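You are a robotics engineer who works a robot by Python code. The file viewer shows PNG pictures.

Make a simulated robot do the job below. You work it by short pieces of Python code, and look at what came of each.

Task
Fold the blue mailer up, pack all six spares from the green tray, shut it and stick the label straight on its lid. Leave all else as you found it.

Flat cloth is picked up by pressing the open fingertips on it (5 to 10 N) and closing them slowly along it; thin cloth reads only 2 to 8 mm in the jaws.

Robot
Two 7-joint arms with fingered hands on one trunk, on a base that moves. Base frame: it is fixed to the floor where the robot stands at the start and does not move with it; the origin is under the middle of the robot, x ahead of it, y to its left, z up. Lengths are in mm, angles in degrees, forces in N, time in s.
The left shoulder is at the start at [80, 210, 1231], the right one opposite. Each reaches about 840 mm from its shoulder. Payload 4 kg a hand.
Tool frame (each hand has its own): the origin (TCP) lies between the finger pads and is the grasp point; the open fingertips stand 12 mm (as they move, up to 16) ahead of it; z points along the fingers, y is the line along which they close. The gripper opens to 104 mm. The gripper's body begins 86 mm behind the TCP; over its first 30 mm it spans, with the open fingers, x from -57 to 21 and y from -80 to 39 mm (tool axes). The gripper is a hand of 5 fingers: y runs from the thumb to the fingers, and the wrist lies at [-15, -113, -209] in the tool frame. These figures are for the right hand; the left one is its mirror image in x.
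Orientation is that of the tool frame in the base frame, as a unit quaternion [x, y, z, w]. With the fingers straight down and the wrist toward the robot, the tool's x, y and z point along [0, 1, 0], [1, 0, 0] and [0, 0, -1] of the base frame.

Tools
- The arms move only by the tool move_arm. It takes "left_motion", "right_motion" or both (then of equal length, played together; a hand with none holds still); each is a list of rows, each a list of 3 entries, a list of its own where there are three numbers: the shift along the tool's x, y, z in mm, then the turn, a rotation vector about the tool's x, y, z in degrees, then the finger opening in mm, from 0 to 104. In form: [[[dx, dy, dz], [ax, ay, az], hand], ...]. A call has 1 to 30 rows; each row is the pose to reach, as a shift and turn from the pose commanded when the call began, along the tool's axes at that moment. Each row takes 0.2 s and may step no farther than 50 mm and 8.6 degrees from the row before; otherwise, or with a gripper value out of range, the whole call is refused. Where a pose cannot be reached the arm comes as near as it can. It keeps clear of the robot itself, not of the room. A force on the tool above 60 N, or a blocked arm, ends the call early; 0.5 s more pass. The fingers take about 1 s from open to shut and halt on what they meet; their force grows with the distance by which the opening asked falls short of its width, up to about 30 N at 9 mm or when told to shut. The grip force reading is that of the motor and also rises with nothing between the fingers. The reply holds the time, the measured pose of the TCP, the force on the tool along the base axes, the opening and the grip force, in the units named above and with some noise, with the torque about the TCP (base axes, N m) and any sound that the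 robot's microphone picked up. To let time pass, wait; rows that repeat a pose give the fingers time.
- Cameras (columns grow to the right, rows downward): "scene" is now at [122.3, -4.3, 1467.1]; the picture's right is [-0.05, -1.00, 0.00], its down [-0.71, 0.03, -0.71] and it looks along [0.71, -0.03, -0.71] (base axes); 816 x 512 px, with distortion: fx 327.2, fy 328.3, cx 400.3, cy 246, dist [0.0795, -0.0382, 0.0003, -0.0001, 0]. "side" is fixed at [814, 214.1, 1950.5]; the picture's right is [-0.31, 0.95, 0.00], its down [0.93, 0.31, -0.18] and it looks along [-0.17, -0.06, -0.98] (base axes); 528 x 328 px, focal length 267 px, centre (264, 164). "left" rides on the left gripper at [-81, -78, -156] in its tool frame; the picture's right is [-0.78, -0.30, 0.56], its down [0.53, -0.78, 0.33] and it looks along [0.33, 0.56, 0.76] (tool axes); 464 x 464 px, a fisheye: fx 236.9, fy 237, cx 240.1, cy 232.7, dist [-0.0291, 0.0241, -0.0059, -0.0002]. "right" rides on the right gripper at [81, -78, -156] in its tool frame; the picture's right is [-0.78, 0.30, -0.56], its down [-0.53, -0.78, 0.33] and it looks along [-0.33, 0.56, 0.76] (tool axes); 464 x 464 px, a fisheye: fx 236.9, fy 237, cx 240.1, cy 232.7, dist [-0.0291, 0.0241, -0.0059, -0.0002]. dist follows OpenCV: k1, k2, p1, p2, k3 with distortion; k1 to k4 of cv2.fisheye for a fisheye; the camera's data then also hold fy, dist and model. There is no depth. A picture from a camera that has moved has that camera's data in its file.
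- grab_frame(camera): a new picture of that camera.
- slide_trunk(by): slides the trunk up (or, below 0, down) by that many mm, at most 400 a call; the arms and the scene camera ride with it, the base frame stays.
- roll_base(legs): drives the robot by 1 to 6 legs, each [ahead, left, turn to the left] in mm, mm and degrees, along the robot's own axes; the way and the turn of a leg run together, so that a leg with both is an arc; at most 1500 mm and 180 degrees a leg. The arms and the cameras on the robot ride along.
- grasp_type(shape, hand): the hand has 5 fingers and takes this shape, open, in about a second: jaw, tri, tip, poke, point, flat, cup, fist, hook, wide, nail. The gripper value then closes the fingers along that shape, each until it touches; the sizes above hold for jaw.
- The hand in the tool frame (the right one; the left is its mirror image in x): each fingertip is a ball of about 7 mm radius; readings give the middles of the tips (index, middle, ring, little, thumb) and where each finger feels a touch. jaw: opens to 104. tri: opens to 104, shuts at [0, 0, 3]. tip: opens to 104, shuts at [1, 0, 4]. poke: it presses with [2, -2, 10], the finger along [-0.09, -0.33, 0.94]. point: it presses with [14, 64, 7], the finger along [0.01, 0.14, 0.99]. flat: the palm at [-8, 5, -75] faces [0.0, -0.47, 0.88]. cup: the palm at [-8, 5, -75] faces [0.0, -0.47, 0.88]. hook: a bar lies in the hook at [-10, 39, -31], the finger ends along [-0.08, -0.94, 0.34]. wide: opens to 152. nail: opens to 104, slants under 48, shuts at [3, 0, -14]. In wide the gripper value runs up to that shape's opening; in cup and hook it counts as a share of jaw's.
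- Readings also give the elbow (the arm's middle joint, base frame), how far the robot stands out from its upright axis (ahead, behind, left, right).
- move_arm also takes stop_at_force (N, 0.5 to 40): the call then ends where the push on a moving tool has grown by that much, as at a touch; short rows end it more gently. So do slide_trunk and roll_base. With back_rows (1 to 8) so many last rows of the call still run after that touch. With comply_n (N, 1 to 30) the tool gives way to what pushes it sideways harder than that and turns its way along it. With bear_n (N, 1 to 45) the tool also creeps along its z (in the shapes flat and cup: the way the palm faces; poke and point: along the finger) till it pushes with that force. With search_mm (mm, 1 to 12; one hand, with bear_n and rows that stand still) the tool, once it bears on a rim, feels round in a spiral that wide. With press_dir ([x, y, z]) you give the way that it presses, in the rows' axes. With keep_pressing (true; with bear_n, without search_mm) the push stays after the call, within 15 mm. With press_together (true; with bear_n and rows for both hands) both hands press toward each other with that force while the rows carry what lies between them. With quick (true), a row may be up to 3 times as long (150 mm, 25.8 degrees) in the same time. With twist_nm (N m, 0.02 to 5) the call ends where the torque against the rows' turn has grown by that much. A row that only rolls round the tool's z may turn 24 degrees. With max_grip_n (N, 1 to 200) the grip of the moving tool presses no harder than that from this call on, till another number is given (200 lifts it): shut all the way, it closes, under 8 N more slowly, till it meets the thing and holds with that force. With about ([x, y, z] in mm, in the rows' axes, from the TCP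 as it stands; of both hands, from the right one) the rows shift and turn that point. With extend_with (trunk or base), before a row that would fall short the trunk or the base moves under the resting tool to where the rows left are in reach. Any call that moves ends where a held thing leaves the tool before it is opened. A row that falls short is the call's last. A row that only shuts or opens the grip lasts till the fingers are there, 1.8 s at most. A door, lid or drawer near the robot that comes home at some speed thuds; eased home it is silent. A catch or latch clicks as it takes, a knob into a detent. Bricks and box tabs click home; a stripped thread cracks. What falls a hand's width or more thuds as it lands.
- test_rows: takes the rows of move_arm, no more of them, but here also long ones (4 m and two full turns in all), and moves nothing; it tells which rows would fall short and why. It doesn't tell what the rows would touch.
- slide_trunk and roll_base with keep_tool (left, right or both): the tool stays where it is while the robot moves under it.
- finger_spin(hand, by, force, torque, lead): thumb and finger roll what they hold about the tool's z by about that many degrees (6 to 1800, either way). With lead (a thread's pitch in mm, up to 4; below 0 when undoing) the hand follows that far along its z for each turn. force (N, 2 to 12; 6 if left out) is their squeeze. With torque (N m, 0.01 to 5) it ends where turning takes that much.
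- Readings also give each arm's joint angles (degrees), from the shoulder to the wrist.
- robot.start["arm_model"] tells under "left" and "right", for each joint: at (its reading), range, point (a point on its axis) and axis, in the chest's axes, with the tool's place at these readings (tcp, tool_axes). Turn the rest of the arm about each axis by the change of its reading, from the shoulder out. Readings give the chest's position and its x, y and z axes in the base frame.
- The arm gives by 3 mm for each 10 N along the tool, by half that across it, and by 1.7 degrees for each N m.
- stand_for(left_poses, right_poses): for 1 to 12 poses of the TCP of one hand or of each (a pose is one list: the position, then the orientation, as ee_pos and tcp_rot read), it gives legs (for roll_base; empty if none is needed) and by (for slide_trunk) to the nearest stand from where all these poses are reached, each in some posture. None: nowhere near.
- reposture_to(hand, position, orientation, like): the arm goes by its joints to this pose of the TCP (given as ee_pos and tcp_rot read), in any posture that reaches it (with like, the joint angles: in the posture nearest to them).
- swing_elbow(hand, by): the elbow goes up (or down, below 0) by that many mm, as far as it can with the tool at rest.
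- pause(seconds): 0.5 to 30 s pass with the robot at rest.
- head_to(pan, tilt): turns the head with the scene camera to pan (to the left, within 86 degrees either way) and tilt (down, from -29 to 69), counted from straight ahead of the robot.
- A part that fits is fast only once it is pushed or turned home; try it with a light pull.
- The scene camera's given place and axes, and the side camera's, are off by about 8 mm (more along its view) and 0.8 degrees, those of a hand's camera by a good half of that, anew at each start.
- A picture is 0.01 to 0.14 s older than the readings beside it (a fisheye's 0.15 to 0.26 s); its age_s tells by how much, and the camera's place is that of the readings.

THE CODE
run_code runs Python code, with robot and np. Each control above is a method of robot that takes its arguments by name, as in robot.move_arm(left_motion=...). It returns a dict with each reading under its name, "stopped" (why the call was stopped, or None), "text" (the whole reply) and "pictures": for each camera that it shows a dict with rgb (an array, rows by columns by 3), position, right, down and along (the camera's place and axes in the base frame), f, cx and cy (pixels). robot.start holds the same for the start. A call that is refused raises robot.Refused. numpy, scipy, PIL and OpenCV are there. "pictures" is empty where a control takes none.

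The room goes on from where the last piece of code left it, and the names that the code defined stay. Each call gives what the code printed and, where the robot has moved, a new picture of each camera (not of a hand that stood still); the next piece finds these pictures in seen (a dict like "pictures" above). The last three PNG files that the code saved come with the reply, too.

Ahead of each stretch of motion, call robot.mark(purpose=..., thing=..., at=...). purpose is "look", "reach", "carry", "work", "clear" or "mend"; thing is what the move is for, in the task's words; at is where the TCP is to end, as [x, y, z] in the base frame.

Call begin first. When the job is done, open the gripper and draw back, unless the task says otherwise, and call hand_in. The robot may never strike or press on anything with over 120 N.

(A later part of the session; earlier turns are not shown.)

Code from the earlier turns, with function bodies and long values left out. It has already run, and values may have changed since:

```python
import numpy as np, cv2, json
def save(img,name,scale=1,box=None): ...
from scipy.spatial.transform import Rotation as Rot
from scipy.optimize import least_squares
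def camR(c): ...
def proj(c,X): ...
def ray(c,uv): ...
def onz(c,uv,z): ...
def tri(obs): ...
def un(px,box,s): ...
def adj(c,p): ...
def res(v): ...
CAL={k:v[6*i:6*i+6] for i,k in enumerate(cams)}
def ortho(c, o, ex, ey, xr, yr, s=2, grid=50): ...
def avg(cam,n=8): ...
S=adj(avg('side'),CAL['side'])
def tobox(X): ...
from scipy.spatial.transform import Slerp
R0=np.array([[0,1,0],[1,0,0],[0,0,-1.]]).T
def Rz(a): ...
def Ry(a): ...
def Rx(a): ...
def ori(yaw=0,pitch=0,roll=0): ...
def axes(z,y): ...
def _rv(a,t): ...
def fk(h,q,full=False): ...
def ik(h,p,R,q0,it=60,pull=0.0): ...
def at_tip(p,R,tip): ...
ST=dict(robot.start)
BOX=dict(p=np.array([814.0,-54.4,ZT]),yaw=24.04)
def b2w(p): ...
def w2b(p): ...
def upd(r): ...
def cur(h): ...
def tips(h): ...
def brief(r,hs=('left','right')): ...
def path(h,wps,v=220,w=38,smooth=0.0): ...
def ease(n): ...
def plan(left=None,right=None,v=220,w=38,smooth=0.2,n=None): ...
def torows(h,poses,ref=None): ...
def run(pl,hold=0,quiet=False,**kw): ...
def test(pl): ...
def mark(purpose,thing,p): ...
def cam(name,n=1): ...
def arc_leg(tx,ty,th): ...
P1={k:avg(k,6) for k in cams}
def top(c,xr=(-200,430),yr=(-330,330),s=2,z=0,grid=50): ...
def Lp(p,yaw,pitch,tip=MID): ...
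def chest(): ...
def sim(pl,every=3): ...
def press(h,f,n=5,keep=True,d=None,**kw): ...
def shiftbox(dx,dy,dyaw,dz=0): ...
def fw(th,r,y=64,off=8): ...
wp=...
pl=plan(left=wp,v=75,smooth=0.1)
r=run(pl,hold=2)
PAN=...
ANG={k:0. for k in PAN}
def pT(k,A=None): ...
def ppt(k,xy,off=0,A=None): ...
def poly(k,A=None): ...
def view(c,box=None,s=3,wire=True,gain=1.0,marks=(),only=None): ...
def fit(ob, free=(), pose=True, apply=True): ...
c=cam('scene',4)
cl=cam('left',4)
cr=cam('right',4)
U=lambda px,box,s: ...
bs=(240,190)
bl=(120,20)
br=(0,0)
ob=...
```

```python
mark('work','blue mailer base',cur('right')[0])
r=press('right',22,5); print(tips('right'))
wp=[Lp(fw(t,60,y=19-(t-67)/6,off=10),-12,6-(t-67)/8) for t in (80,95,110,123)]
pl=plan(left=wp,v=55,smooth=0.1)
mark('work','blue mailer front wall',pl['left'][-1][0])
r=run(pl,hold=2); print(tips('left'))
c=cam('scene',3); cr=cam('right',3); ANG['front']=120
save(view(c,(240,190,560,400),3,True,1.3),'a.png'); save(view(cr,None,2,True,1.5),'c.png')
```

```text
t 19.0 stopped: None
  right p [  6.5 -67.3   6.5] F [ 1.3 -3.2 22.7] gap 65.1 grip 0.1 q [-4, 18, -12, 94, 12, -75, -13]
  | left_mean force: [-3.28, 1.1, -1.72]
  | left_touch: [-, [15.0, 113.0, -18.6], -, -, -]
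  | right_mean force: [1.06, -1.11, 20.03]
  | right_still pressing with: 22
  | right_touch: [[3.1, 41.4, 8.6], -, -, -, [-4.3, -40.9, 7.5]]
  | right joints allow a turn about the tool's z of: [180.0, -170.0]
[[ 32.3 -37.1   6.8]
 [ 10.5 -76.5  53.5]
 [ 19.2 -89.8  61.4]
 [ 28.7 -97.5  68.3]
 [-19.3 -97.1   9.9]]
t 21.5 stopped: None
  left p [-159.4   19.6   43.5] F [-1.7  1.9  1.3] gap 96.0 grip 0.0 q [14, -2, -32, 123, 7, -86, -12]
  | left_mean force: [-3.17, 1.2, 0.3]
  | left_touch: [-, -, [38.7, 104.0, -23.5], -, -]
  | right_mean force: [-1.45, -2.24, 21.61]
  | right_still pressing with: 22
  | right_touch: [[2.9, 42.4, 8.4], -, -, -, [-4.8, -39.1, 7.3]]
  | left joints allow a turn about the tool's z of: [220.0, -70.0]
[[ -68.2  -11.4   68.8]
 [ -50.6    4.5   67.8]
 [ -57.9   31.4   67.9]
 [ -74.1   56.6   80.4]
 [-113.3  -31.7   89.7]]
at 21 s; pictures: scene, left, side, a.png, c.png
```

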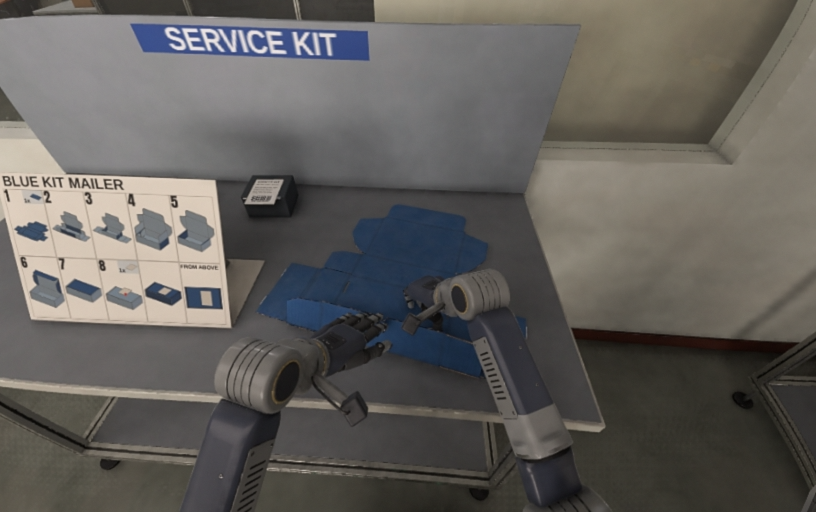

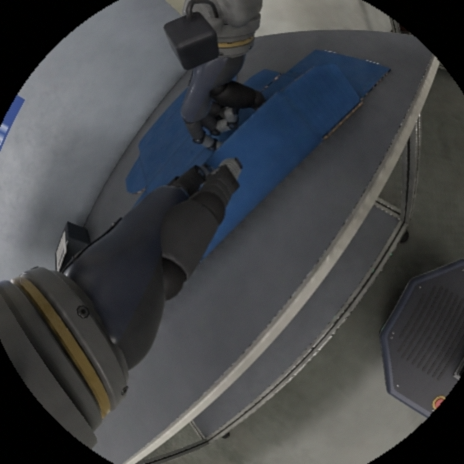

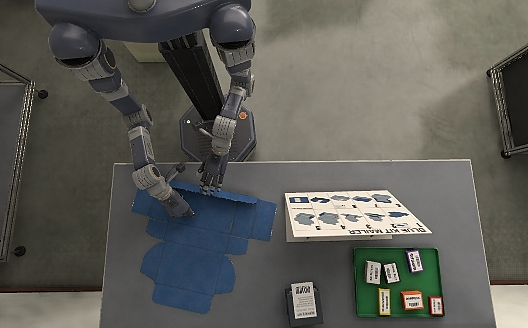

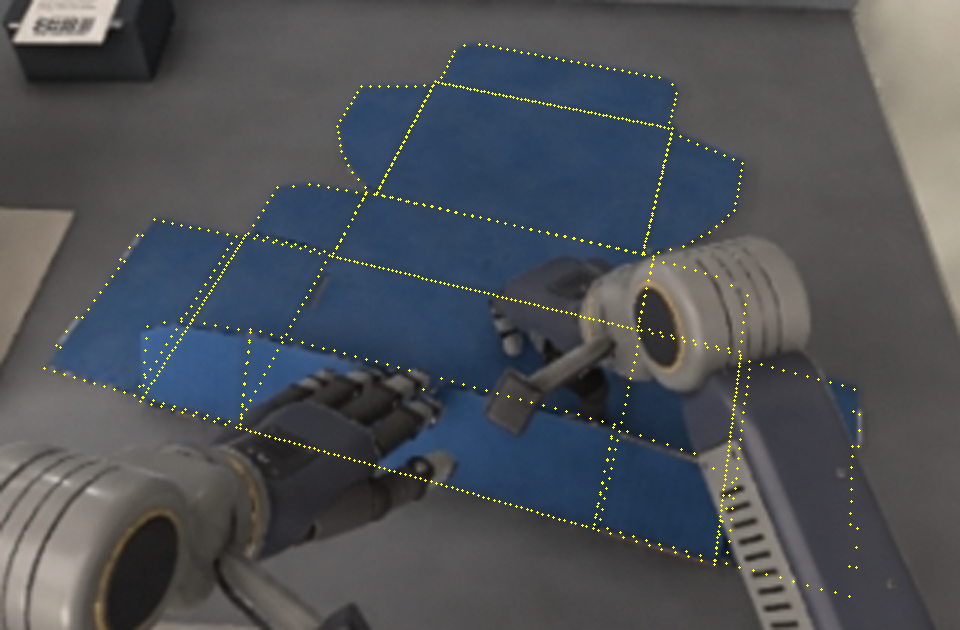

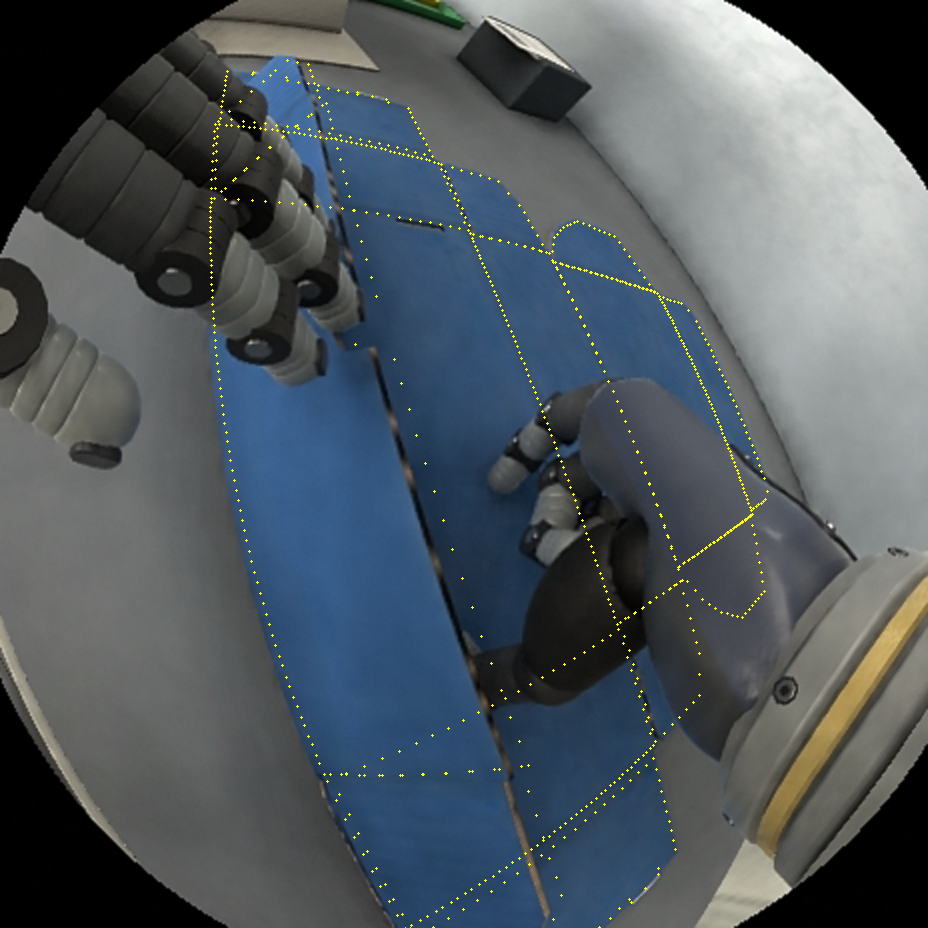

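```python
def eul(R):
    M=R@R0.T; a=Rot.from_matrix(M).as_euler('ZYX',degrees=True); return np.array([a[0],-a[1],a[2]])
print(eul(cur('left')[1]),ST['left_fingertips'],pl['left'][-1][0],eul(pl['left'][-1][1]))
pl=plan(left=[Lp((-108,10,68),-12,0)],v=80)
mark('clear','blue mailer front wall',pl['left'][-1][0])
r=run(pl,hold=2); print(tips('left'),ST['left_fingertips'])
c=cam('scene',3); cr=cam('right',3); ANG['front']=90
save(view(c,(240,190,560,400),3,True,1.3),'a.png'); save(view(cr,None,2,True,1.5),'c.png')
```

```text
[-12.2  -0.    0.2] [[-10.9, 95.7, -25.3], [8.4, 109.5, -24.3], [33.1, 96.7, -24.3], [54.3, 75.5, -36.7], [-40.2, 55.9, -46.3]] [-161.    20.6   40.3] [-12.  -1.   0.]
t 24.0 stopped: None
  left p [-210.2   20.6   48.9] F [-0.8  0.1  0.6] gap 96.0 grip 0.2 q [15, -13, -28, 132, 6, -86, -19]
  | left_mean force: [-0.02, -0.24, -0.07]
  | right_mean force: [-1.29, -1.95, 21.53]
  | right_still pressing with: 22
  | right_touch: [[2.6, 42.5, 7.7], -, -, -, [-4.7, -39.4, 6.9]]
  | left joints allow a turn about the tool's z of: [240.0, -60.0]
[[-118.9  -10.6   73.5]
 [-104.4    8.3   68.5]
 [-106.6   30.6   71.9]
 [-124.5   57.4   85.1]
 [-163.9  -30.7   94.8]] [[-10.9, 95.7, -25.3], [10.7, 105.8, -20.3], [32.0, 98.8, -23.7], [54.3, 75.5, -36.7], [-40.2, 55.9, -46.3]]
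at 24 s; pictures: scene, left, side, a.png, c.png
```

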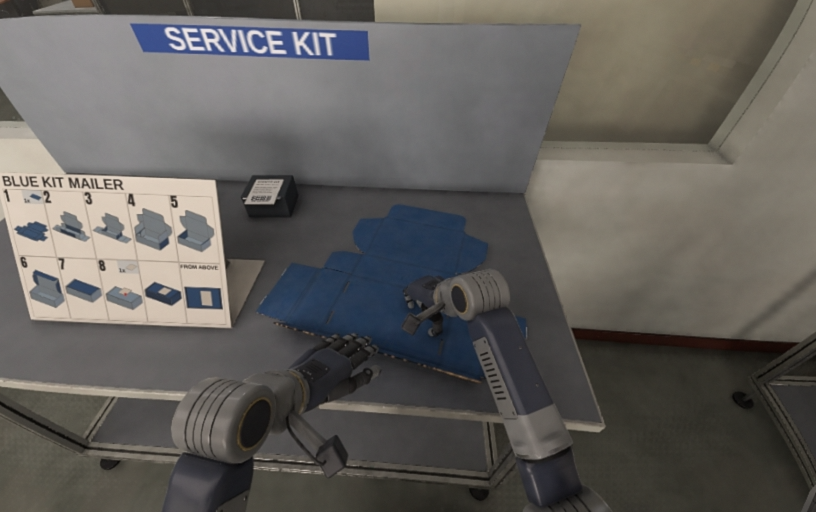

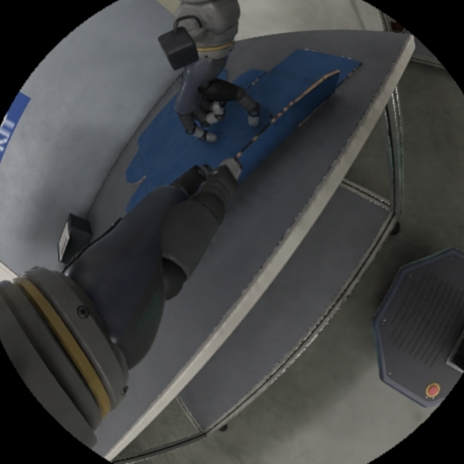

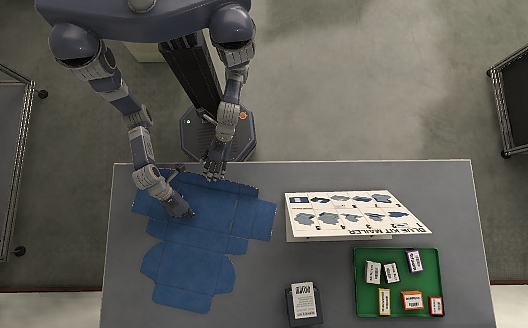

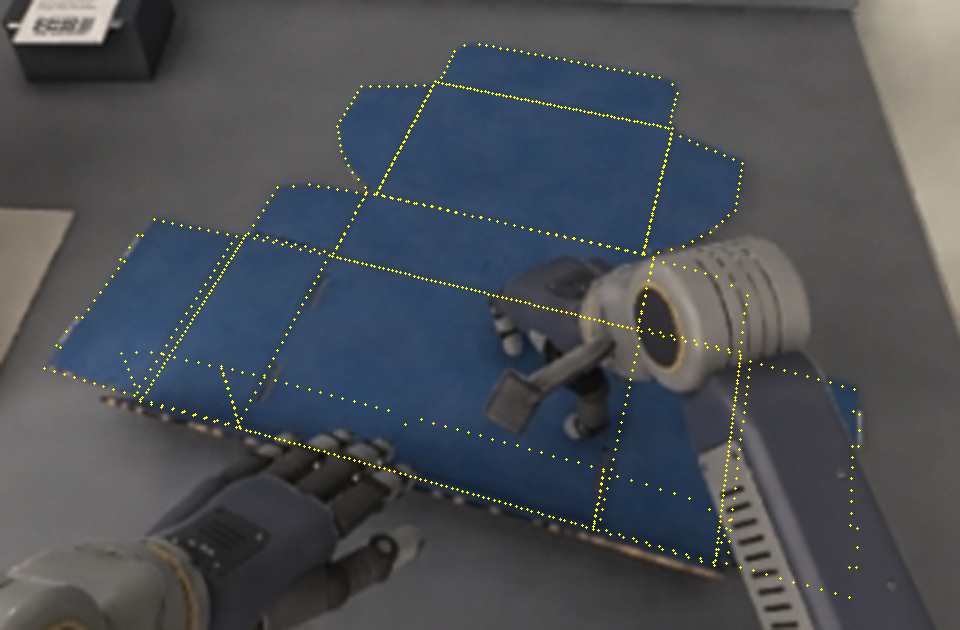

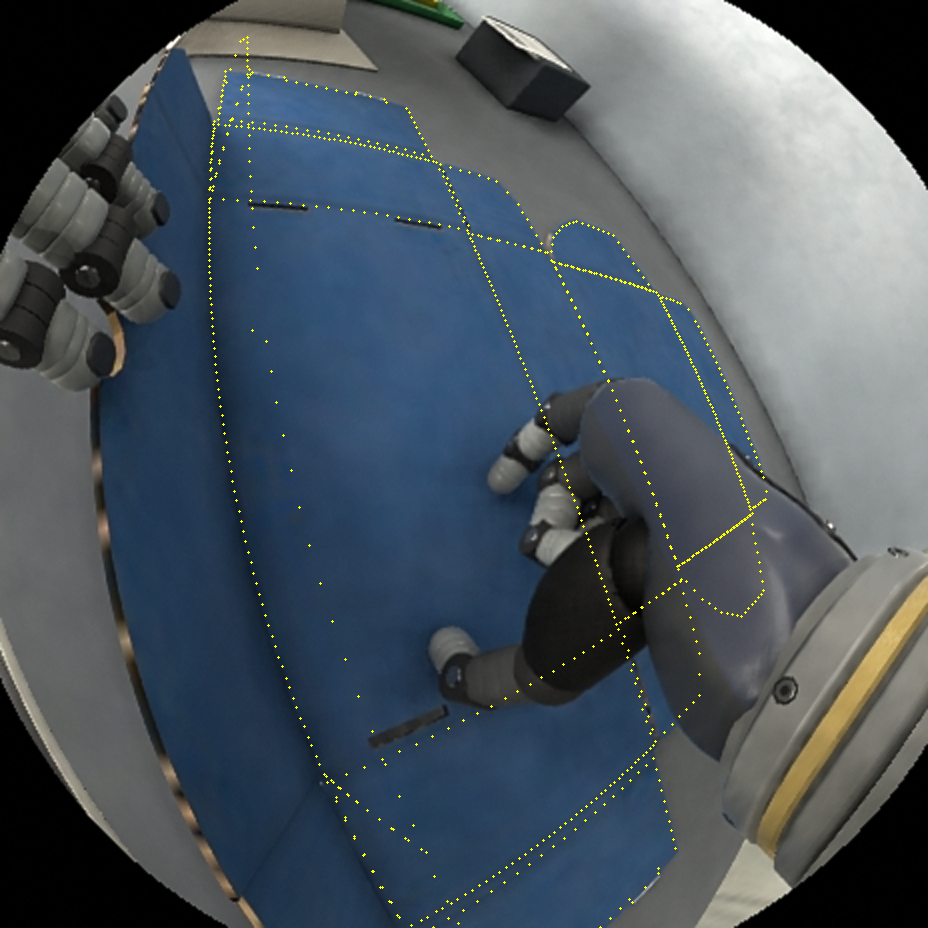

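```python
fit([(cr,U((178,48),br,2),'fearL',(-139,201)),(cr,U((102,378),br,2),'front',(-156,-11)),(c,U((104,398),bs,3),'fearL',(-139,201))],('front',),pose=False)
A_T=np.array([0,.882,.471]); N_T=np.array([0,-.471,.882])
def flatR(a,n):
    a=np.array(a,float); a/=np.linalg.norm(a); n=np.array(n,float); n-=a*(n@a); n/=np.linalg.norm(n)
    y=.882*a-.471*n; z=.471*a+.882*n; return axes(z,y)
def body(h,shape=None,ft=None):
    sg=1 if h=='right' else -1; B=[]
    def cap(a,b,r,name,n=4):
        for t in np.linspace(0,1,n): B.append((np.array(a,float)*(1-t)+np.array(b,float)*t,r,name))
    m=lambda x,y,z:(sg*x,y,z)
    cap(m(-15,-113,-209),m(-15,-113,-209),56,'wrist',1); cap(m(-15,-90,-178),m(-15,-55,-132),38,'cuff',3); cap(m(86,-86,-168),m(86,-86,-168),25,'cam',1)
    for x in (6,-17,-41): cap(m(x,-32,-108),m(x,24,-78),17,'palm',3)
    ft=np.array(ST[h+'_fingertips'] if ft is None else ft,float)
    for i,(x,nm) in enumerate(zip((8,-11,-29,-46),('index','middle','ring','little'))): cap(m(x,32,-70),ft[i],8,nm,5)
    cap(m(10,-22,-85),ft[4],9,'thumb',5)
    return B
FT_FLAT_R=np.array([[11.5,95.3,-23.5],[-11,104,-17.3],[-32,94.3,-19.9],[-54,73.6,-32.9],[47.5,50.1,-44.3]])
def backpose(th,r,y,beta,gam,roll=None,off=8):
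    t=np.radians(th); u=np.array([np.cos(t),0,np.sin(t)]); m=np.array([np.sin(t),0,-np.cos(t)])
    tr=np.radians(th if roll is None else roll); ur=np.array([np.cos(tr),0,np.sin(tr)]); mr=np.array([np.sin(tr),0,-np.cos(tr)])
    a=np.array([0,1.,0])-np.tan(np.radians(beta))*mr-np.tan(np.radians(gam))*ur
    R=flatR(a,-mr); p=np.array([81,y,0])+r*u+off*m; return at_tip(p,R,FT_FLAT_R[1]),R
Rin=flatR((np.sin(np.radians(8)),1,-np.tan(np.radians(23))),(0,0,1))
pre=(at_tip((138,-225,14),Rin,FT_FLAT_R[1]),Rin); ins=(at_tip((152,-116,12),Rin,FT_FLAT_R[1]),Rin)
seq=[('pre',pre,None),('ins',ins,None)]+[(th,backpose(th,r_,-112,b,g),th) for th,r_,b,g in [(35,70,-8,22),(60,68,3,22),(90,65,10,20),(115,63,14,20),(140,62,20,20)]]
cp,A=chest(); q=[10,40,10,70,20,-80,80]; B=body('right',ft=FT_FLAT_R)
for nm,(p,R),th in seq:
    q,ep,er=ik('right',A.T@(b2w(p)-cp),A.T@Rz(BOX['yaw'])@R,q,it=100,pull=.5)
    pp=fk('right',q,True)[2]
    low=min((float((p+R@x)[2]-r_),n) for x,r_,n in B)
    print(nm,q.round(0),round(ep),round(er),'elb',w2b(cp+A@pp[3]).round(0),'wr',w2b(cp+A@pp[5]).round(0),'low',np.round(low[0]),low[1]); print('    tips',(p+FT_FLAT_R@R.T).round(0).tolist())
print('turn',np.degrees(np.linalg.norm(Rot.from_matrix(cur('right')[1].T@Rin).as_rotvec())))
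```

```text
fit [ 0.   0.   0.  59.1] {'front': np.float64(59.1)} res [ 2.4  0.  -0.2  1.3 -1.7 -0.1]
pre [  35.   43.   14.   28.   77. -105.   70.] 0 0 elb [-170. -392.  144.] wr [  95. -508.   62.] low 6.0 wrist
    tips [[159.0, -238.0, 17.0], [138.0, -225.0, 14.0], [116.0, -230.0, 20.0], [91.0, -250.0, 28.0], [188.0, -287.0, 39.0]]
ins [ 23.  39.   7.  33.  87. -91.  72.] 0 0 elb [-180. -355.  133.] wr [ 109. -399.   60.] low 4.0 wrist
    tips [[173.0, -129.0, 15.0], [152.0, -116.0, 12.0], [130.0, -121.0, 18.0], [105.0, -141.0, 26.0], [202.0, -178.0, 37.0]]
35 [  13.  103.  -12.    2.   70. -110.  -18.] 283 86 elb [ -58. -321.  430.] wr [ 223. -288.  529.] low 13.0 wrist
    tips [[163.0, -113.0, 48.0], [143.0, -112.0, 34.0], [128.0, -129.0, 27.0], [118.0, -159.0, 22.0], [200.0, -145.0, 85.0]]
60 [  12.  101.  -15.    2.   67. -113.  -33.] 236 74 elb [ -57. -312.  417.] wr [ 227. -268.  503.] low 23.0 little
    tips [[136.0, -113.0, 75.0], [122.0, -112.0, 55.0], [112.0, -129.0, 42.0], [109.0, -160.0, 31.0], [162.0, -146.0, 121.0]]
90 [  21.   67.  -17.    2.   74. -115.  -23.] 7 2 elb [ -86. -362.  242.] wr [ 201. -365.  153.] low 28.0 little
    tips [[92.0, -114.0, 90.0], [89.0, -112.0, 65.0], [88.0, -129.0, 49.0], [94.0, -158.0, 36.0], [97.0, -148.0, 140.0]]
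115 [  41.   53.  -53.   49.   98. -103.  -20.] 0 0 elb [-144. -446.  188.] wr [ 143. -357.  192.] low 29.0 little
    tips [[55.0, -114.0, 84.0], [62.0, -112.0, 60.0], [69.0, -129.0, 46.0], [80.0, -158.0, 37.0], [41.0, -147.0, 134.0]]
140 [ 56.  52. -72.  73.  94. -87. -26.] 0 0 elb [-180. -499.  187.] wr [  77. -344.  216.] low 27.0 little
    tips [[23.0, -113.0, 65.0], [39.0, -112.0, 46.0], [52.0, -129.0, 36.0], [68.0, -157.0, 35.0], [-7.0, -146.0, 108.0]]
turn 165.76430814268764
at 24 s; pictures: none, as the robot has not moved
```

```python
TC=np.array([805.3,-446.5,853.2]); TY=18.86
def w2t(p): return Rz(TY).T@(np.array(p,float)-TC)
def t2w(p): return TC+Rz(TY)@np.array(p,float)
def b2t(p): return w2t(b2w(p))
print('box in table frame',b2t((0,0,0)),BOX['yaw']-TY,'robot',w2t(ST['robot x, y, heading'][:2]+[853]))
def chk(h,seq,q=None,ft=None,tipsout=False):
    cp,A=chest(); q=ST[h+'_joint angles'] if q is None else q; B=body(h,ft=ft); prev=None
    for i,(p,R,*_) in enumerate(seq):
        steps=[(p,R)]
        if prev is not None:
            sl=Slerp([0,1],Rot.from_matrix([prev[1],R])); steps=[(prev[0]+(p-prev[0])*t,sl(t).as_matrix()) for t in np.linspace(0,1,6)[1:]]
        for p_,R_ in steps: q,ep,er=ik(h,A.T@(b2w(p_)-cp),A.T@Rz(BOX['yaw'])@R_,q,it=30 if prev is not None else 80,pull=.3)
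        prev=(np.array(p,float),R); pp=fk(h,q,True)[2]
        low=min((float((p+R@x)[2]-r_),n) for x,r_,n in B)
        print(i,q.round(0).astype(int).tolist(),'err',round(ep),round(er),'elb',w2b(cp+A@pp[3]).round(0),'wr',w2b(cp+A@pp[5]).round(0),'low',round(low[0]),low[1])
        if tipsout: print('    tips',(p+np.array(ST[h+'_fingertips'] if ft is None else ft)@R.T).round(0).tolist())
    return q
old=dict(BOX); pr,Rr=cur('right'); prw,Rrw=b2w(pr),Rz(BOX['yaw'])@Rr
NEW=dict(p=t2w((122,378,0)),yaw=TY-21)
BOX.update(NEW)
def Rp(p,R,tip=FT_FLAT_R[1]): return (at_tip(p,R,tip),R)
s0=(w2b(prw)+[0,0,70],Rz(BOX['yaw']).T@Rrw)
W1=Rp((165,-190,110),flatR((.45,.7,-.55),(-.9,.45,0)))
W2=Rp((140,-228,45),flatR((.2,1,-.45),(-.5,0,1)))
seq=[s0,W1,W2,pre,ins]+[backpose(th,r_,-112,b,g,ro) for th,r_,b,g,ro in [(35,70,-14,8,30),(60,68,-2,16,55),(90,65,10,20,88),(115,63,14,20,112),(140,62,20,20,130)]]
chk('right',seq,ft=FT_FLAT_R,tipsout=True)
chk('left',[(np.array([-45,-15,10.]),ori(0,0))])
BOX.update(old)
```

```text
box in table frame [186.7 383.7  -0. ] -12.801417518193723 robot [-332.1  326.6   -0.2]
0 [-3, 26, -13, 99, 13, -87, -9] err 0 0 elb [-143. -310.   99.] wr [  22. -141.  285.] low 88 middle
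    tips [[119.0, 49.0, 102.0], [143.0, 43.0, 96.0], [155.0, 23.0, 98.0], [161.0, -6.0, 111.0], [64.0, 31.0, 122.0]]
1 [36, 22, 2, 99, 65, -112, 37] err 0 0 elb [-147. -376.   93.] wr [  94. -424.  266.] low 85 little
    tips [[167.0, -187.0, 135.0], [165.0, -190.0, 110.0], [153.0, -206.0, 98.0], [138.0, -235.0, 93.0], [151.0, -203.0, 192.0]]
2 [62, 21, -18, 69, 94, -109, 61] err 0 0 elb [-172. -418.   91.] wr [ 113. -511.  104.] low 32 little
    tips [[159.0, -238.0, 58.0], [140.0, -228.0, 45.0], [119.0, -236.0, 41.0], [95.0, -259.0, 40.0], [181.0, -280.0, 97.0]]
3 [68, 18, -26, 65, 98, -100, 82] err 0 0 elb [-191. -418.   87.] wr [  95. -508.   62.] low 6 wrist
    tips [[159.0, -238.0, 17.0], [138.0, -225.0, 14.0], [116.0, -230.0, 20.0], [91.0, -250.0, 28.0], [188.0, -287.0, 39.0]]
4 [55, 15, -30, 68, 101, -83, 81] err 0 0 elb [-191. -400.   84.] wr [ 109. -399.   60.] low 4 wrist
    tips [[173.0, -129.0, 15.0], [152.0, -116.0, 12.0], [130.0, -121.0, 18.0], [105.0, -141.0, 26.0], [202.0, -178.0, 37.0]]
5 [49, 30, -34, 50, 110, -100, 47] err 0 0 elb [-121. -424.  110.] wr [ 173. -400.   54.] low -2 wrist
    tips [[163.0, -119.0, 47.0], [143.0, -112.0, 34.0], [124.0, -124.0, 28.0], [106.0, -151.0, 22.0], [192.0, -161.0, 80.0]]
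6 [49, 40, -46, 44, 115, -108, 23] err 0 0 elb [ -78. -444.  140.] wr [ 212. -386.   83.] low 22 little
    tips [[137.0, -116.0, 74.0], [122.0, -112.0, 55.0], [110.0, -127.0, 42.0], [102.0, -157.0, 30.0], [161.0, -154.0, 117.0]]
7 [58, 46, -65, 59, 114, -103, 4] err 0 0 elb [ -71. -485.  163.] wr [ 204. -365.  149.] low 28 little
    tips [[93.0, -114.0, 90.0], [89.0, -112.0, 65.0], [88.0, -129.0, 49.0], [93.0, -158.0, 36.0], [100.0, -148.0, 140.0]]
8 [70, 47, -79, 79, 107, -91, -6] err 0 0 elb [ -99. -525.  170.] wr [ 150. -357.  188.] low 28 little
    tips [[56.0, -114.0, 85.0], [62.0, -112.0, 60.0], [68.0, -129.0, 45.0], [79.0, -158.0, 36.0], [45.0, -147.0, 135.0]]
9 [77, 48, -88, 92, 98, -83, -12] err 0 0 elb [-114. -547.  178.] wr [ 106. -344.  207.] low 22 little
    tips [[27.0, -113.0, 68.0], [39.0, -112.0, 46.0], [50.0, -129.0, 34.0], [66.0, -157.0, 30.0], [4.0, -146.0, 115.0]]
0 [8, 7, -41, 109, 1, -77, 7] err 0 0 elb [-421.   36.   78.] wr [-158.    0.  219.] low 22 middle
at 24 s; pictures: none, as the robot has not moved
```

```python
MID=np.array([11,105,-19.5])
pl=plan(left=[Lp((-105,42,68),-12,-4),Lp((-113,66,36),-12,-9),Lp((-118,70,9),-12,-12)],v=80,smooth=0.15)
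mark('work','blue mailer front wall',pl['left'][-1][0])
r=run(pl)
r=press('left',9,4,d=(0,0,-1)); print(tips('left'),ST['left_fingertips'])
```

```text
t 25.9 stopped: None
  left p [-225.3   80.3   13.4] F [-0.8 -0.4  3.2] gap 0.1 grip 0.0 q [20, -6, -21, 124, 11, -96, -27]
  | left_touch: [-, [10.0, 108.1, -16.4], -, -, -]
  | right_still pressing with: 22
  | right_touch: [[3.5, 42.0, 8.0], -, -, -, [-5.5, -38.2, 6.5]]
  | left joints allow a turn about the tool's z of: [210.0, -70.0]
t 27.2 stopped: None
  left p [-224.7   80.8    8.6] F [ 0.3 -1.8  3.4] gap 96.0 grip 0.0 q [20, -7, -21, 123, 11, -95, -28]
  | left_mean force: [0.18, -1.42, 2.95]
  | left_still pressing with: 9
  | left_touch: [-, [10.3, 106.4, -13.7], -, -, -]
  | right_mean force: [-1.22, -0.67, 20.68]
  | right_still pressing with: 22
  | right_touch: [[2.3, 41.5, 7.5], -, -, -, [-5.4, -39.0, 6.8]]
  | left joints allow a turn about the tool's z of: [210.0, -70.0]
[[-130.    48.6   13.6]
 [-118.    66.7    6. ]
 [-118.6   90.2   11.9]
 [-133.6  116.4   29.2]
 [-170.8   27.9   43. ]] [[-11.0, 96.4, -24.7], [9.3, 105.6, -18.9], [32.0, 98.8, -23.7], [54.3, 75.5, -36.7], [-40.2, 55.9, -46.3]]
at 27 s; pictures: scene, left, side
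```

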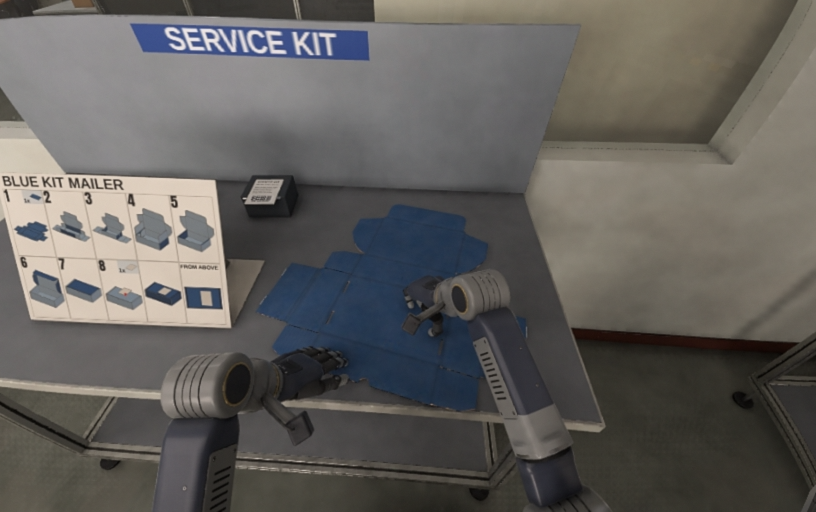

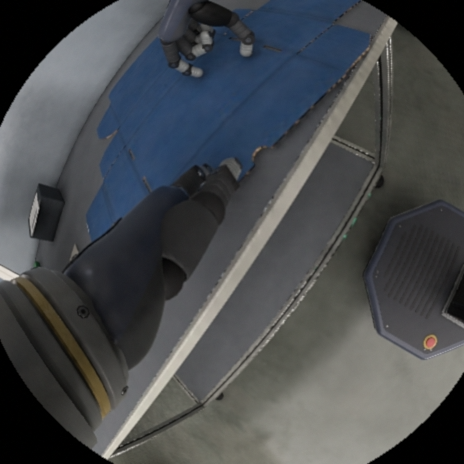

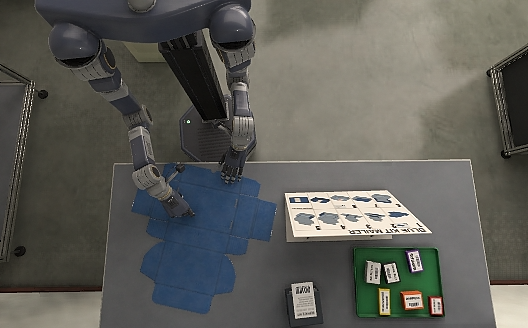

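```python
def inNEW(pose,new):
    p,R=pose[:2]; pw=new['p']+Rz(new['yaw'])@p; return (w2b(pw),Rz(new['yaw']-BOX['yaw'])@R)
NEW=dict(p=t2w((124,370,0)),yaw=TY-19)
W1=Rp((175,-170,120),flatR((.6,.6,-.55),(-.8,.6,0)))
W2=Rp((140,-228,62),flatR((.3,1,-.5),(-.5,0,1)))
p,R=cur('right')
pl=plan(right=[(p+[3,-6,60],R,104),inNEW(W1,NEW),inNEW(W2,NEW)],w=41,smooth=0.3)
_=sim(pl,4)
rr=robot.test_rows(right_motion=torows('right',pl['right'])); print(rr['text'])
print(rr.keys())
```

```text
right 0 [-3, 20, -12, 95, 12, -78, -12] err 0 0 elb [-275. -317.   89.] wr [ -59. -164.  231.]
right 4 [2, 24, -5, 101, 24, -92, -2] err 0 0 elb [-251. -315.   96.] wr [ -37. -227.  288.]
right 8 [11, 23, 4, 103, 39, -99, 16] err 0 0 elb [-253. -329.   95.] wr [ -24. -319.  289.]
right 12 [21, 21, 9, 104, 53, -103, 37] err 0 0 elb [-265. -344.   90.] wr [ -36. -399.  277.]
right 16 [33, 20, 10, 92, 70, -108, 52] err 0 0 elb [-271. -361.   89.] wr [ -25. -477.  218.]
right 20 [44, 20, 6, 76, 84, -111, 64] err 0 0 elb [-276. -378.   89.] wr [ -24. -534.  139.]
right 21 [47, 20, 4, 74, 86, -111, 66] err 0 0 elb [-278. -382.   89.] wr [ -25. -539.  130.]
every row is in reach
right fingertips at the last pose, as now bent (base frame): [[923.0, -305.0, 964.0], [907.0, -366.0, 971.0], [893.0, -374.0, 963.0], [883.0, -379.0, 955.0], [892.0, -347.0, 1022.0]]
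dict_keys(['stopped', 'text', 'every row is in reach', 'right fingertips at the last pose, as now bent (base frame)', 'pictures'])
at 27 s; pictures: scene, side
```

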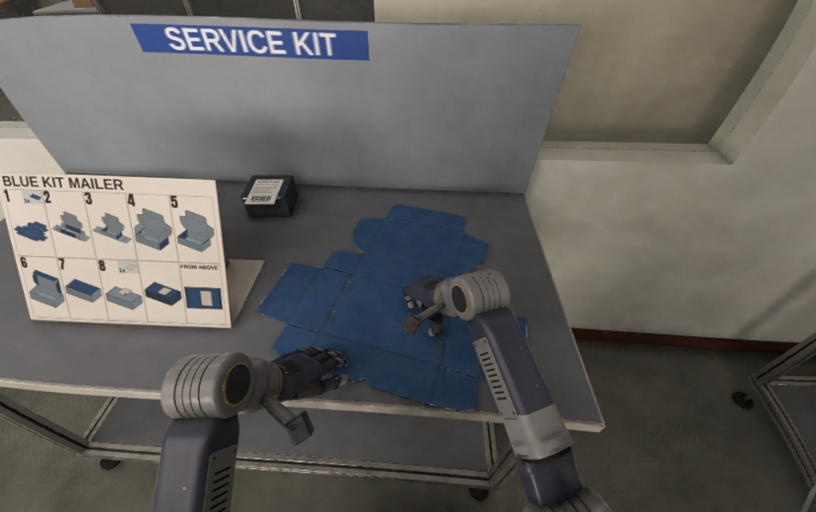

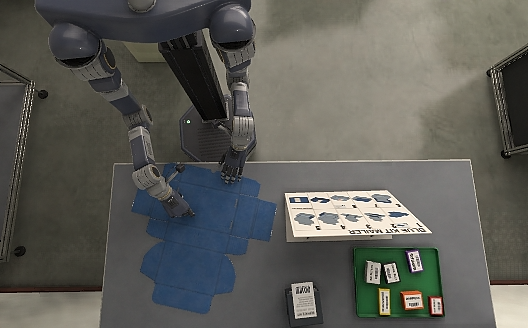

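```python
mark('clear','blue mailer base',p+[5,-15,70])
pl1={'right':pl['right'][:5]}
r=run(pl1); brief(r,('left',)); print(tips('left'))
ANG['front']=0
cl=cam('left',3); cr=cam('right',3)
save(view(cl,(60,0,420,260),3,True,1.3),'a.png'); save(view(cr,None,2,True,1.5),'c.png')
```

```text
t 28.8 stopped: None
  right p [   6.5 -101.9   76.9] F [ 0.3 -0.   0.1] gap 103.7 grip 0.1 q [1, 22, -3, 101, 24, -91, -3]
  | left_still pressing with: 9
  | left_touch: [-, [10.2, 106.8, -14.6], -, -, -]
  | right joints allow a turn about the tool's z of: [70.0, -180.0]
t 28.8 stopped: None
  left p [-223.5   81.7    6. ] F [-4.4 -1.4  7.4] gap 96.0 grip 0.1 q [20, -8, -20, 123, 11, -93, -29]
  | left_still pressing with: 9
  | left_touch: [-, [10.2, 106.8, -14.6], -, -, -]
  | right joints allow a turn about the tool's z of: [70.0, -180.0]
[[-128.9   49.7   12.7]
 [-116.1   68.1    5.7]
 [-117.5   91.2   11.1]
 [-132.8  117.5   28. ]
 [-170.1   29.    41.5]]
at 29 s; pictures: scene, right, left, side, a.png, c.png
```

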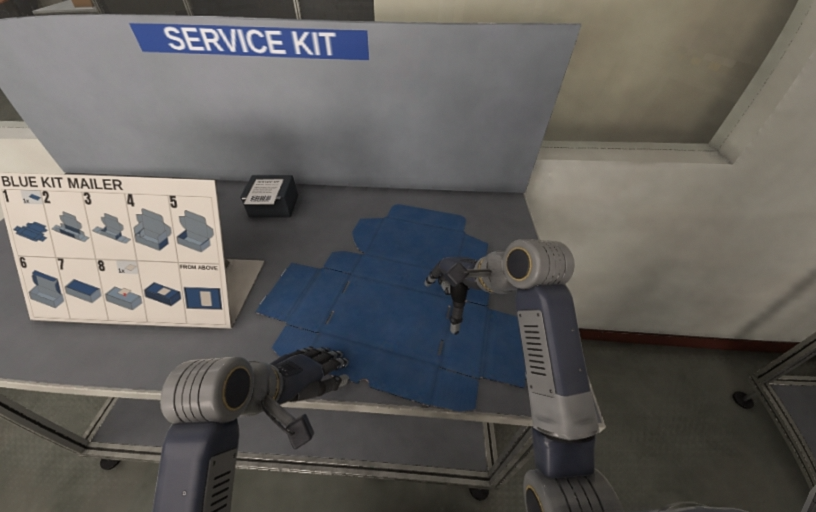

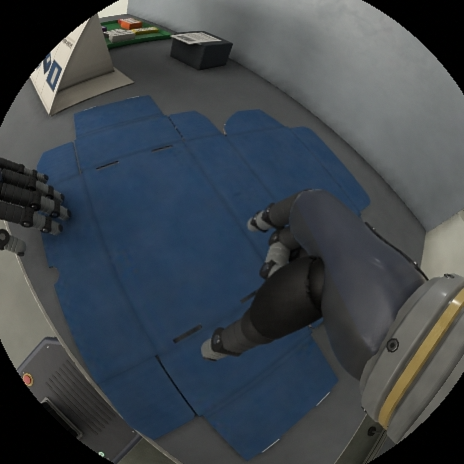

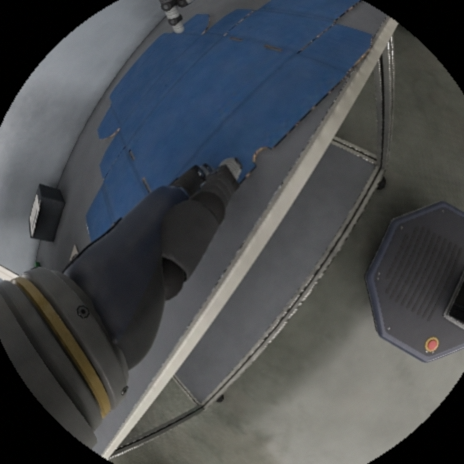

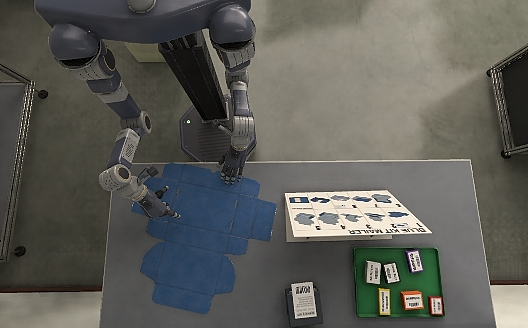

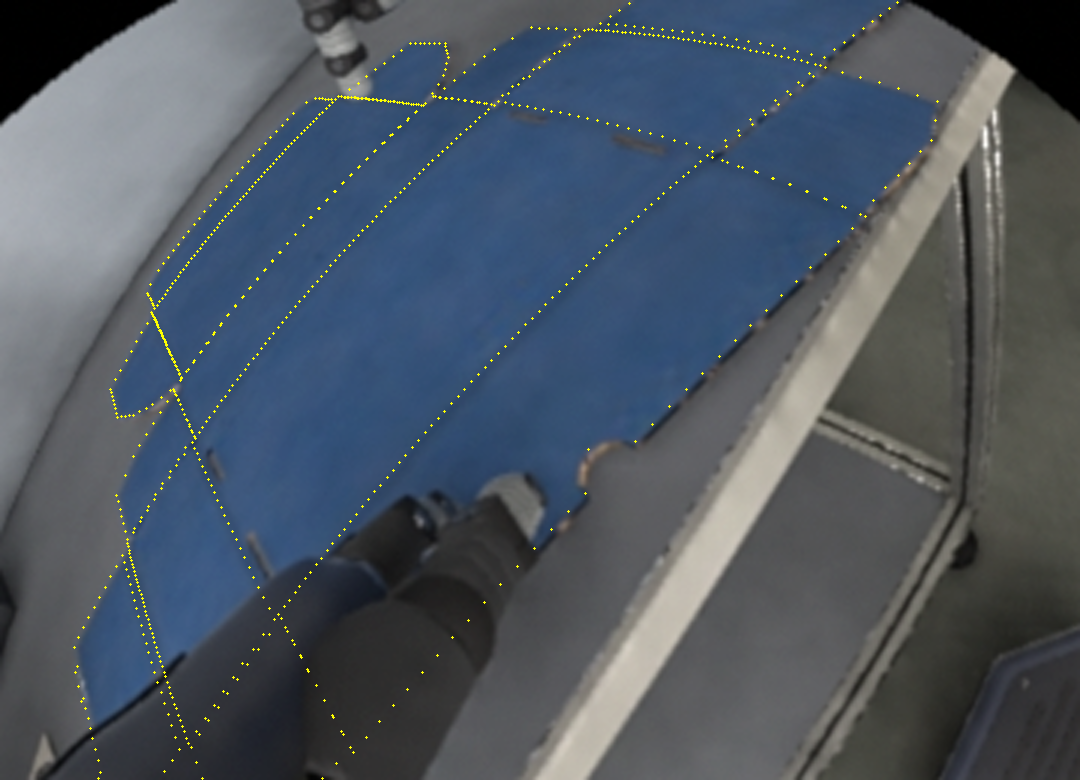

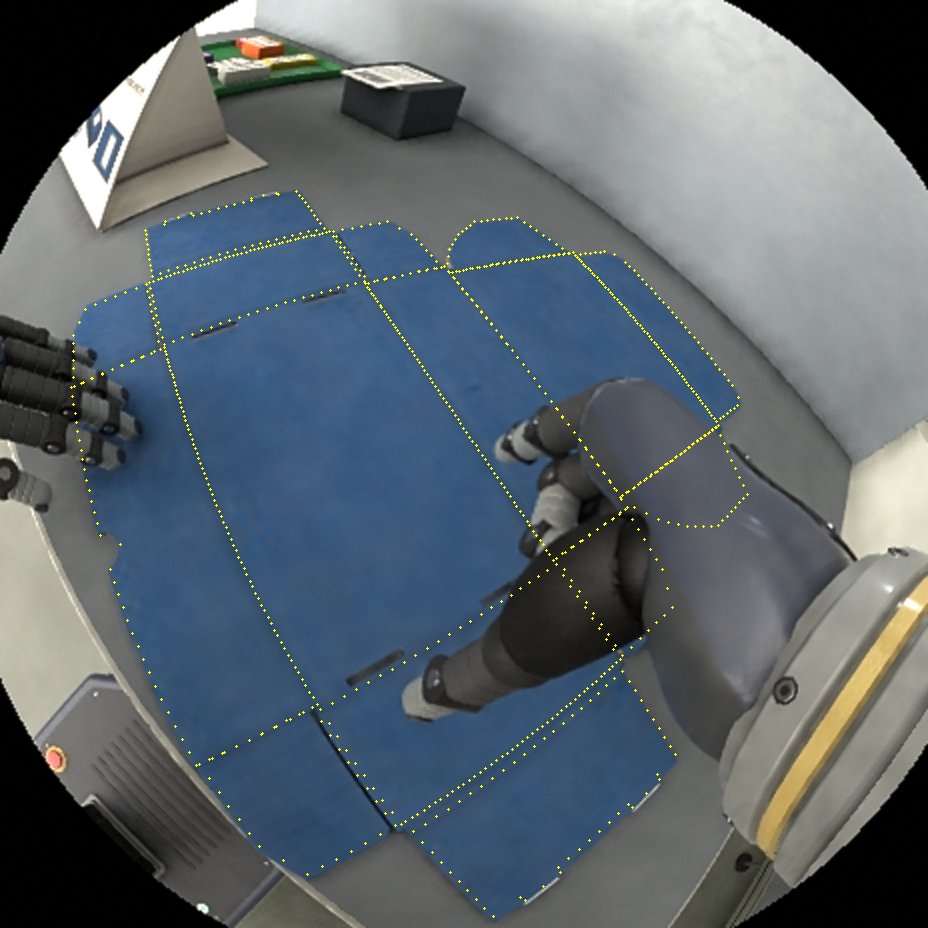

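```python
for nm,cc,px,z in [('cart wheel',adj(P1['scene'],CAL['scene']),(742,403),0),('wall',adj(P1['scene'],CAL['scene']),(640,343),0),('cab corner',S,(190,24),0),('cab c2',S,(135,62),900),('cab c3',S,(191,62),900),('cart top',S,(33,81),850),('cart wheel2',S,(43,95),0),('cart wheel3',S,(19,252),0),('left cart top',S,(487,70),850),('left cart wheel',S,(507,154),0),('wall L',S,(510,281),0)]:
    print(nm,w2t(onz(cc,px,z)).round(0))
old=dict(BOX); oldST=dict(ST)
BOX.update(p=t2w((130,150,0)))
Rlow=flatR((.15,1,-.15),(-.1,0,1))
SEQ=[Rp((185,-235,20),flatR((.3,1,-.3),(-.4,0,1))),Rp((190,-200,-22),Rlow),Rp((200,-124,-18),Rlow),backpose(12,115,-120,-10,-8,10),backpose(28,90,-114,-12,0,25)]+[backpose(th,r_,-112,b,g,ro) for th,r_,b,g,ro in [(45,74,-6,8,40),(65,68,0,16,60),(90,65,10,20,88),(115,63,14,20,112),(140,62,20,20,130)]]
for lat in (90,40):
    ST['chest position']=list(np.array(oldST['chest position'])+Rz(TY)@np.array([0,lat-326.6,0]))
    print('lat',lat); chk('right',SEQ,q=[47,20,4,74,86,-111,66],ft=FT_FLAT_R,tipsout=(lat==40)); chk('left',[(np.array([-40,-10,10.]),ori(0,0))])
BOX.update(old); ST.update(oldST)
```

```text
cart wheel [  434. -1068.  -853.]
wall [ 687. -765. -853.]
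cab corner [-1336.    33.  -853.]
cab c2 [-434.   76.   47.]
cab c3 [-432.  317.   47.]
cart top [-377. -396.   -3.]
cart wheel2 [ -719. -1088.  -853.]
cart wheel3 [  455. -1085.  -853.]
left cart top [-411. 1637.   -3.]
left cart wheel [-211. 2456. -853.]
wall L [ 683. 2314. -853.]
lat 90
0 [44, 39, -6, 29, 95, -106, 47] err 0 0 elb [-142. -411.  131.] wr [ 123. -518.   37.] low -19 wrist
1 [34, 72, -7, 2, 90, -113, 12] err 181 57 elb [ -28. -410.  266.] wr [ 257. -483.  202.] low -103 wrist
2 [30, 62, 5, 2, 90, -104, 27] err 128 33 elb [ -46. -382.  218.] wr [ 227. -437.  104.] low -99 wrist
3 [27, 47, 12, 4, 89, -103, 43] err 0 0 elb [ -90. -361.  161.] wr [ 155. -406.   -9.] low -65 wrist
4 [26, 42, 4, 21, 91, -108, 40] err 0 0 elb [-111. -358.  142.] wr [ 163. -404.   27.] low -29 wrist
5 [27, 51, -9, 9, 94, -115, 21] err 5 1 elb [ -78. -369.  174.] wr [ 191. -397.   41.] low -15 wrist
6 [31, 53, -38, 18, 110, -115, 8] err 8 2 elb [ -72. -395.  186.] wr [ 212. -385.   89.] low 23 little
7 [41, 54, -59, 40, 114, -110, -5] err 0 0 elb [ -84. -439.  192.] wr [ 204. -365.  149.] low 28 little
8 [56, 53, -74, 65, 111, -96, -14] err 0 0 elb [-119. -491.  192.] wr [ 150. -357.  188.] low 28 little
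9 [64, 53, -83, 79, 103, -87, -20] err 0 0 elb [-140. -517.  197.] wr [ 106. -344.  207.] low 22 little
0 [5, 9, -39, 107, -4, -78, 16] err 0 0 elb [-406.   88.   79.] wr [-153.    5.  219.] low 22 middle
lat 40
0 [40, 31, -6, 41, 97, -101, 51] err 0 0 elb [-156. -435.  111.] wr [ 123. -518.   37.] low -19 wrist
    tips [[203.0, -249.0, 30.0], [185.0, -235.0, 20.0], [162.0, -240.0, 17.0], [136.0, -259.0, 14.0], [221.0, -300.0, 59.0]]
1 [31, 57, -4, 2, 98, -109, 29] err 100 26 elb [ -49. -436.  200.] wr [ 215. -490.   65.] low -103 wrist
    tips [[211.0, -214.0, -20.0], [190.0, -200.0, -22.0], [168.0, -206.0, -20.0], [143.0, -228.0, -21.0], [239.0, -266.0, -6.0]]
2 [24, 54, 7, 2, 94, -100, 33] err 81 19 elb [ -53. -401.  188.] wr [ 207. -427.   39.] low -99 wrist
    tips [[221.0, -138.0, -16.0], [200.0, -124.0, -18.0], [178.0, -130.0, -16.0], [153.0, -152.0, -17.0], [249.0, -190.0, -2.0]]
3 [19, 40, 13, 18, 94, -98, 48] err 0 0 elb [-108. -379.  134.] wr [ 155. -406.   -9.] low -65 wrist
    tips [[216.0, -134.0, 20.0], [195.0, -120.0, 16.0], [173.0, -126.0, 16.0], [147.0, -147.0, 14.0], [242.0, -187.0, 36.0]]
4 [20, 37, 3, 30, 96, -103, 43] err 0 0 elb [-120. -387.  127.] wr [ 163. -404.   27.] low -29 wrist
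    tips [[184.0, -125.0, 45.0], [164.0, -114.0, 35.0], [143.0, -123.0, 30.0], [122.0, -147.0, 24.0], [211.0, -173.0, 73.0]]
5 [23, 44, -11, 21, 100, -110, 27] err 0 0 elb [ -90. -401.  150.] wr [ 191. -397.   41.] low -15 wrist
    tips [[157.0, -119.0, 62.0], [139.0, -112.0, 47.0], [122.0, -124.0, 37.0], [107.0, -152.0, 25.0], [185.0, -163.0, 95.0]]
6 [26, 48, -28, 26, 103, -113, 14] err 0 0 elb [ -77. -420.  163.] wr [ 212. -384.   89.] low 23 little
    tips [[130.0, -116.0, 79.0], [117.0, -112.0, 58.0], [106.0, -127.0, 44.0], [101.0, -157.0, 31.0], [152.0, -154.0, 122.0]]
7 [36, 49, -51, 44, 108, -107, 0] err 0 0 elb [ -79. -462.  173.] wr [ 204. -365.  149.] low 28 little
    tips [[93.0, -114.0, 90.0], [89.0, -112.0, 65.0], [88.0, -129.0, 49.0], [93.0, -158.0, 36.0], [100.0, -148.0, 140.0]]
8 [50, 48, -69, 68, 106, -93, -8] err 0 0 elb [-107. -514.  174.] wr [ 150. -357.  188.] low 28 little
    tips [[56.0, -114.0, 85.0], [62.0, -112.0, 60.0], [68.0, -129.0, 45.0], [79.0, -158.0, 36.0], [45.0, -147.0, 135.0]]
9 [58, 50, -80, 82, 99, -84, -14] err 0 0 elb [-120. -541.  181.] wr [ 106. -344.  207.] low 22 little
    tips [[27.0, -113.0, 68.0], [39.0, -112.0, 46.0], [50.0, -129.0, 34.0], [66.0, -157.0, 30.0], [4.0, -146.0, 115.0]]
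0 [11, 5, -33, 110, 0, -77, 4] err 0 0 elb [-417.   28.   77.] wr [-153.    5.  219.] low 22 middle
at 29 s; pictures: none, as the robot has not moved
```

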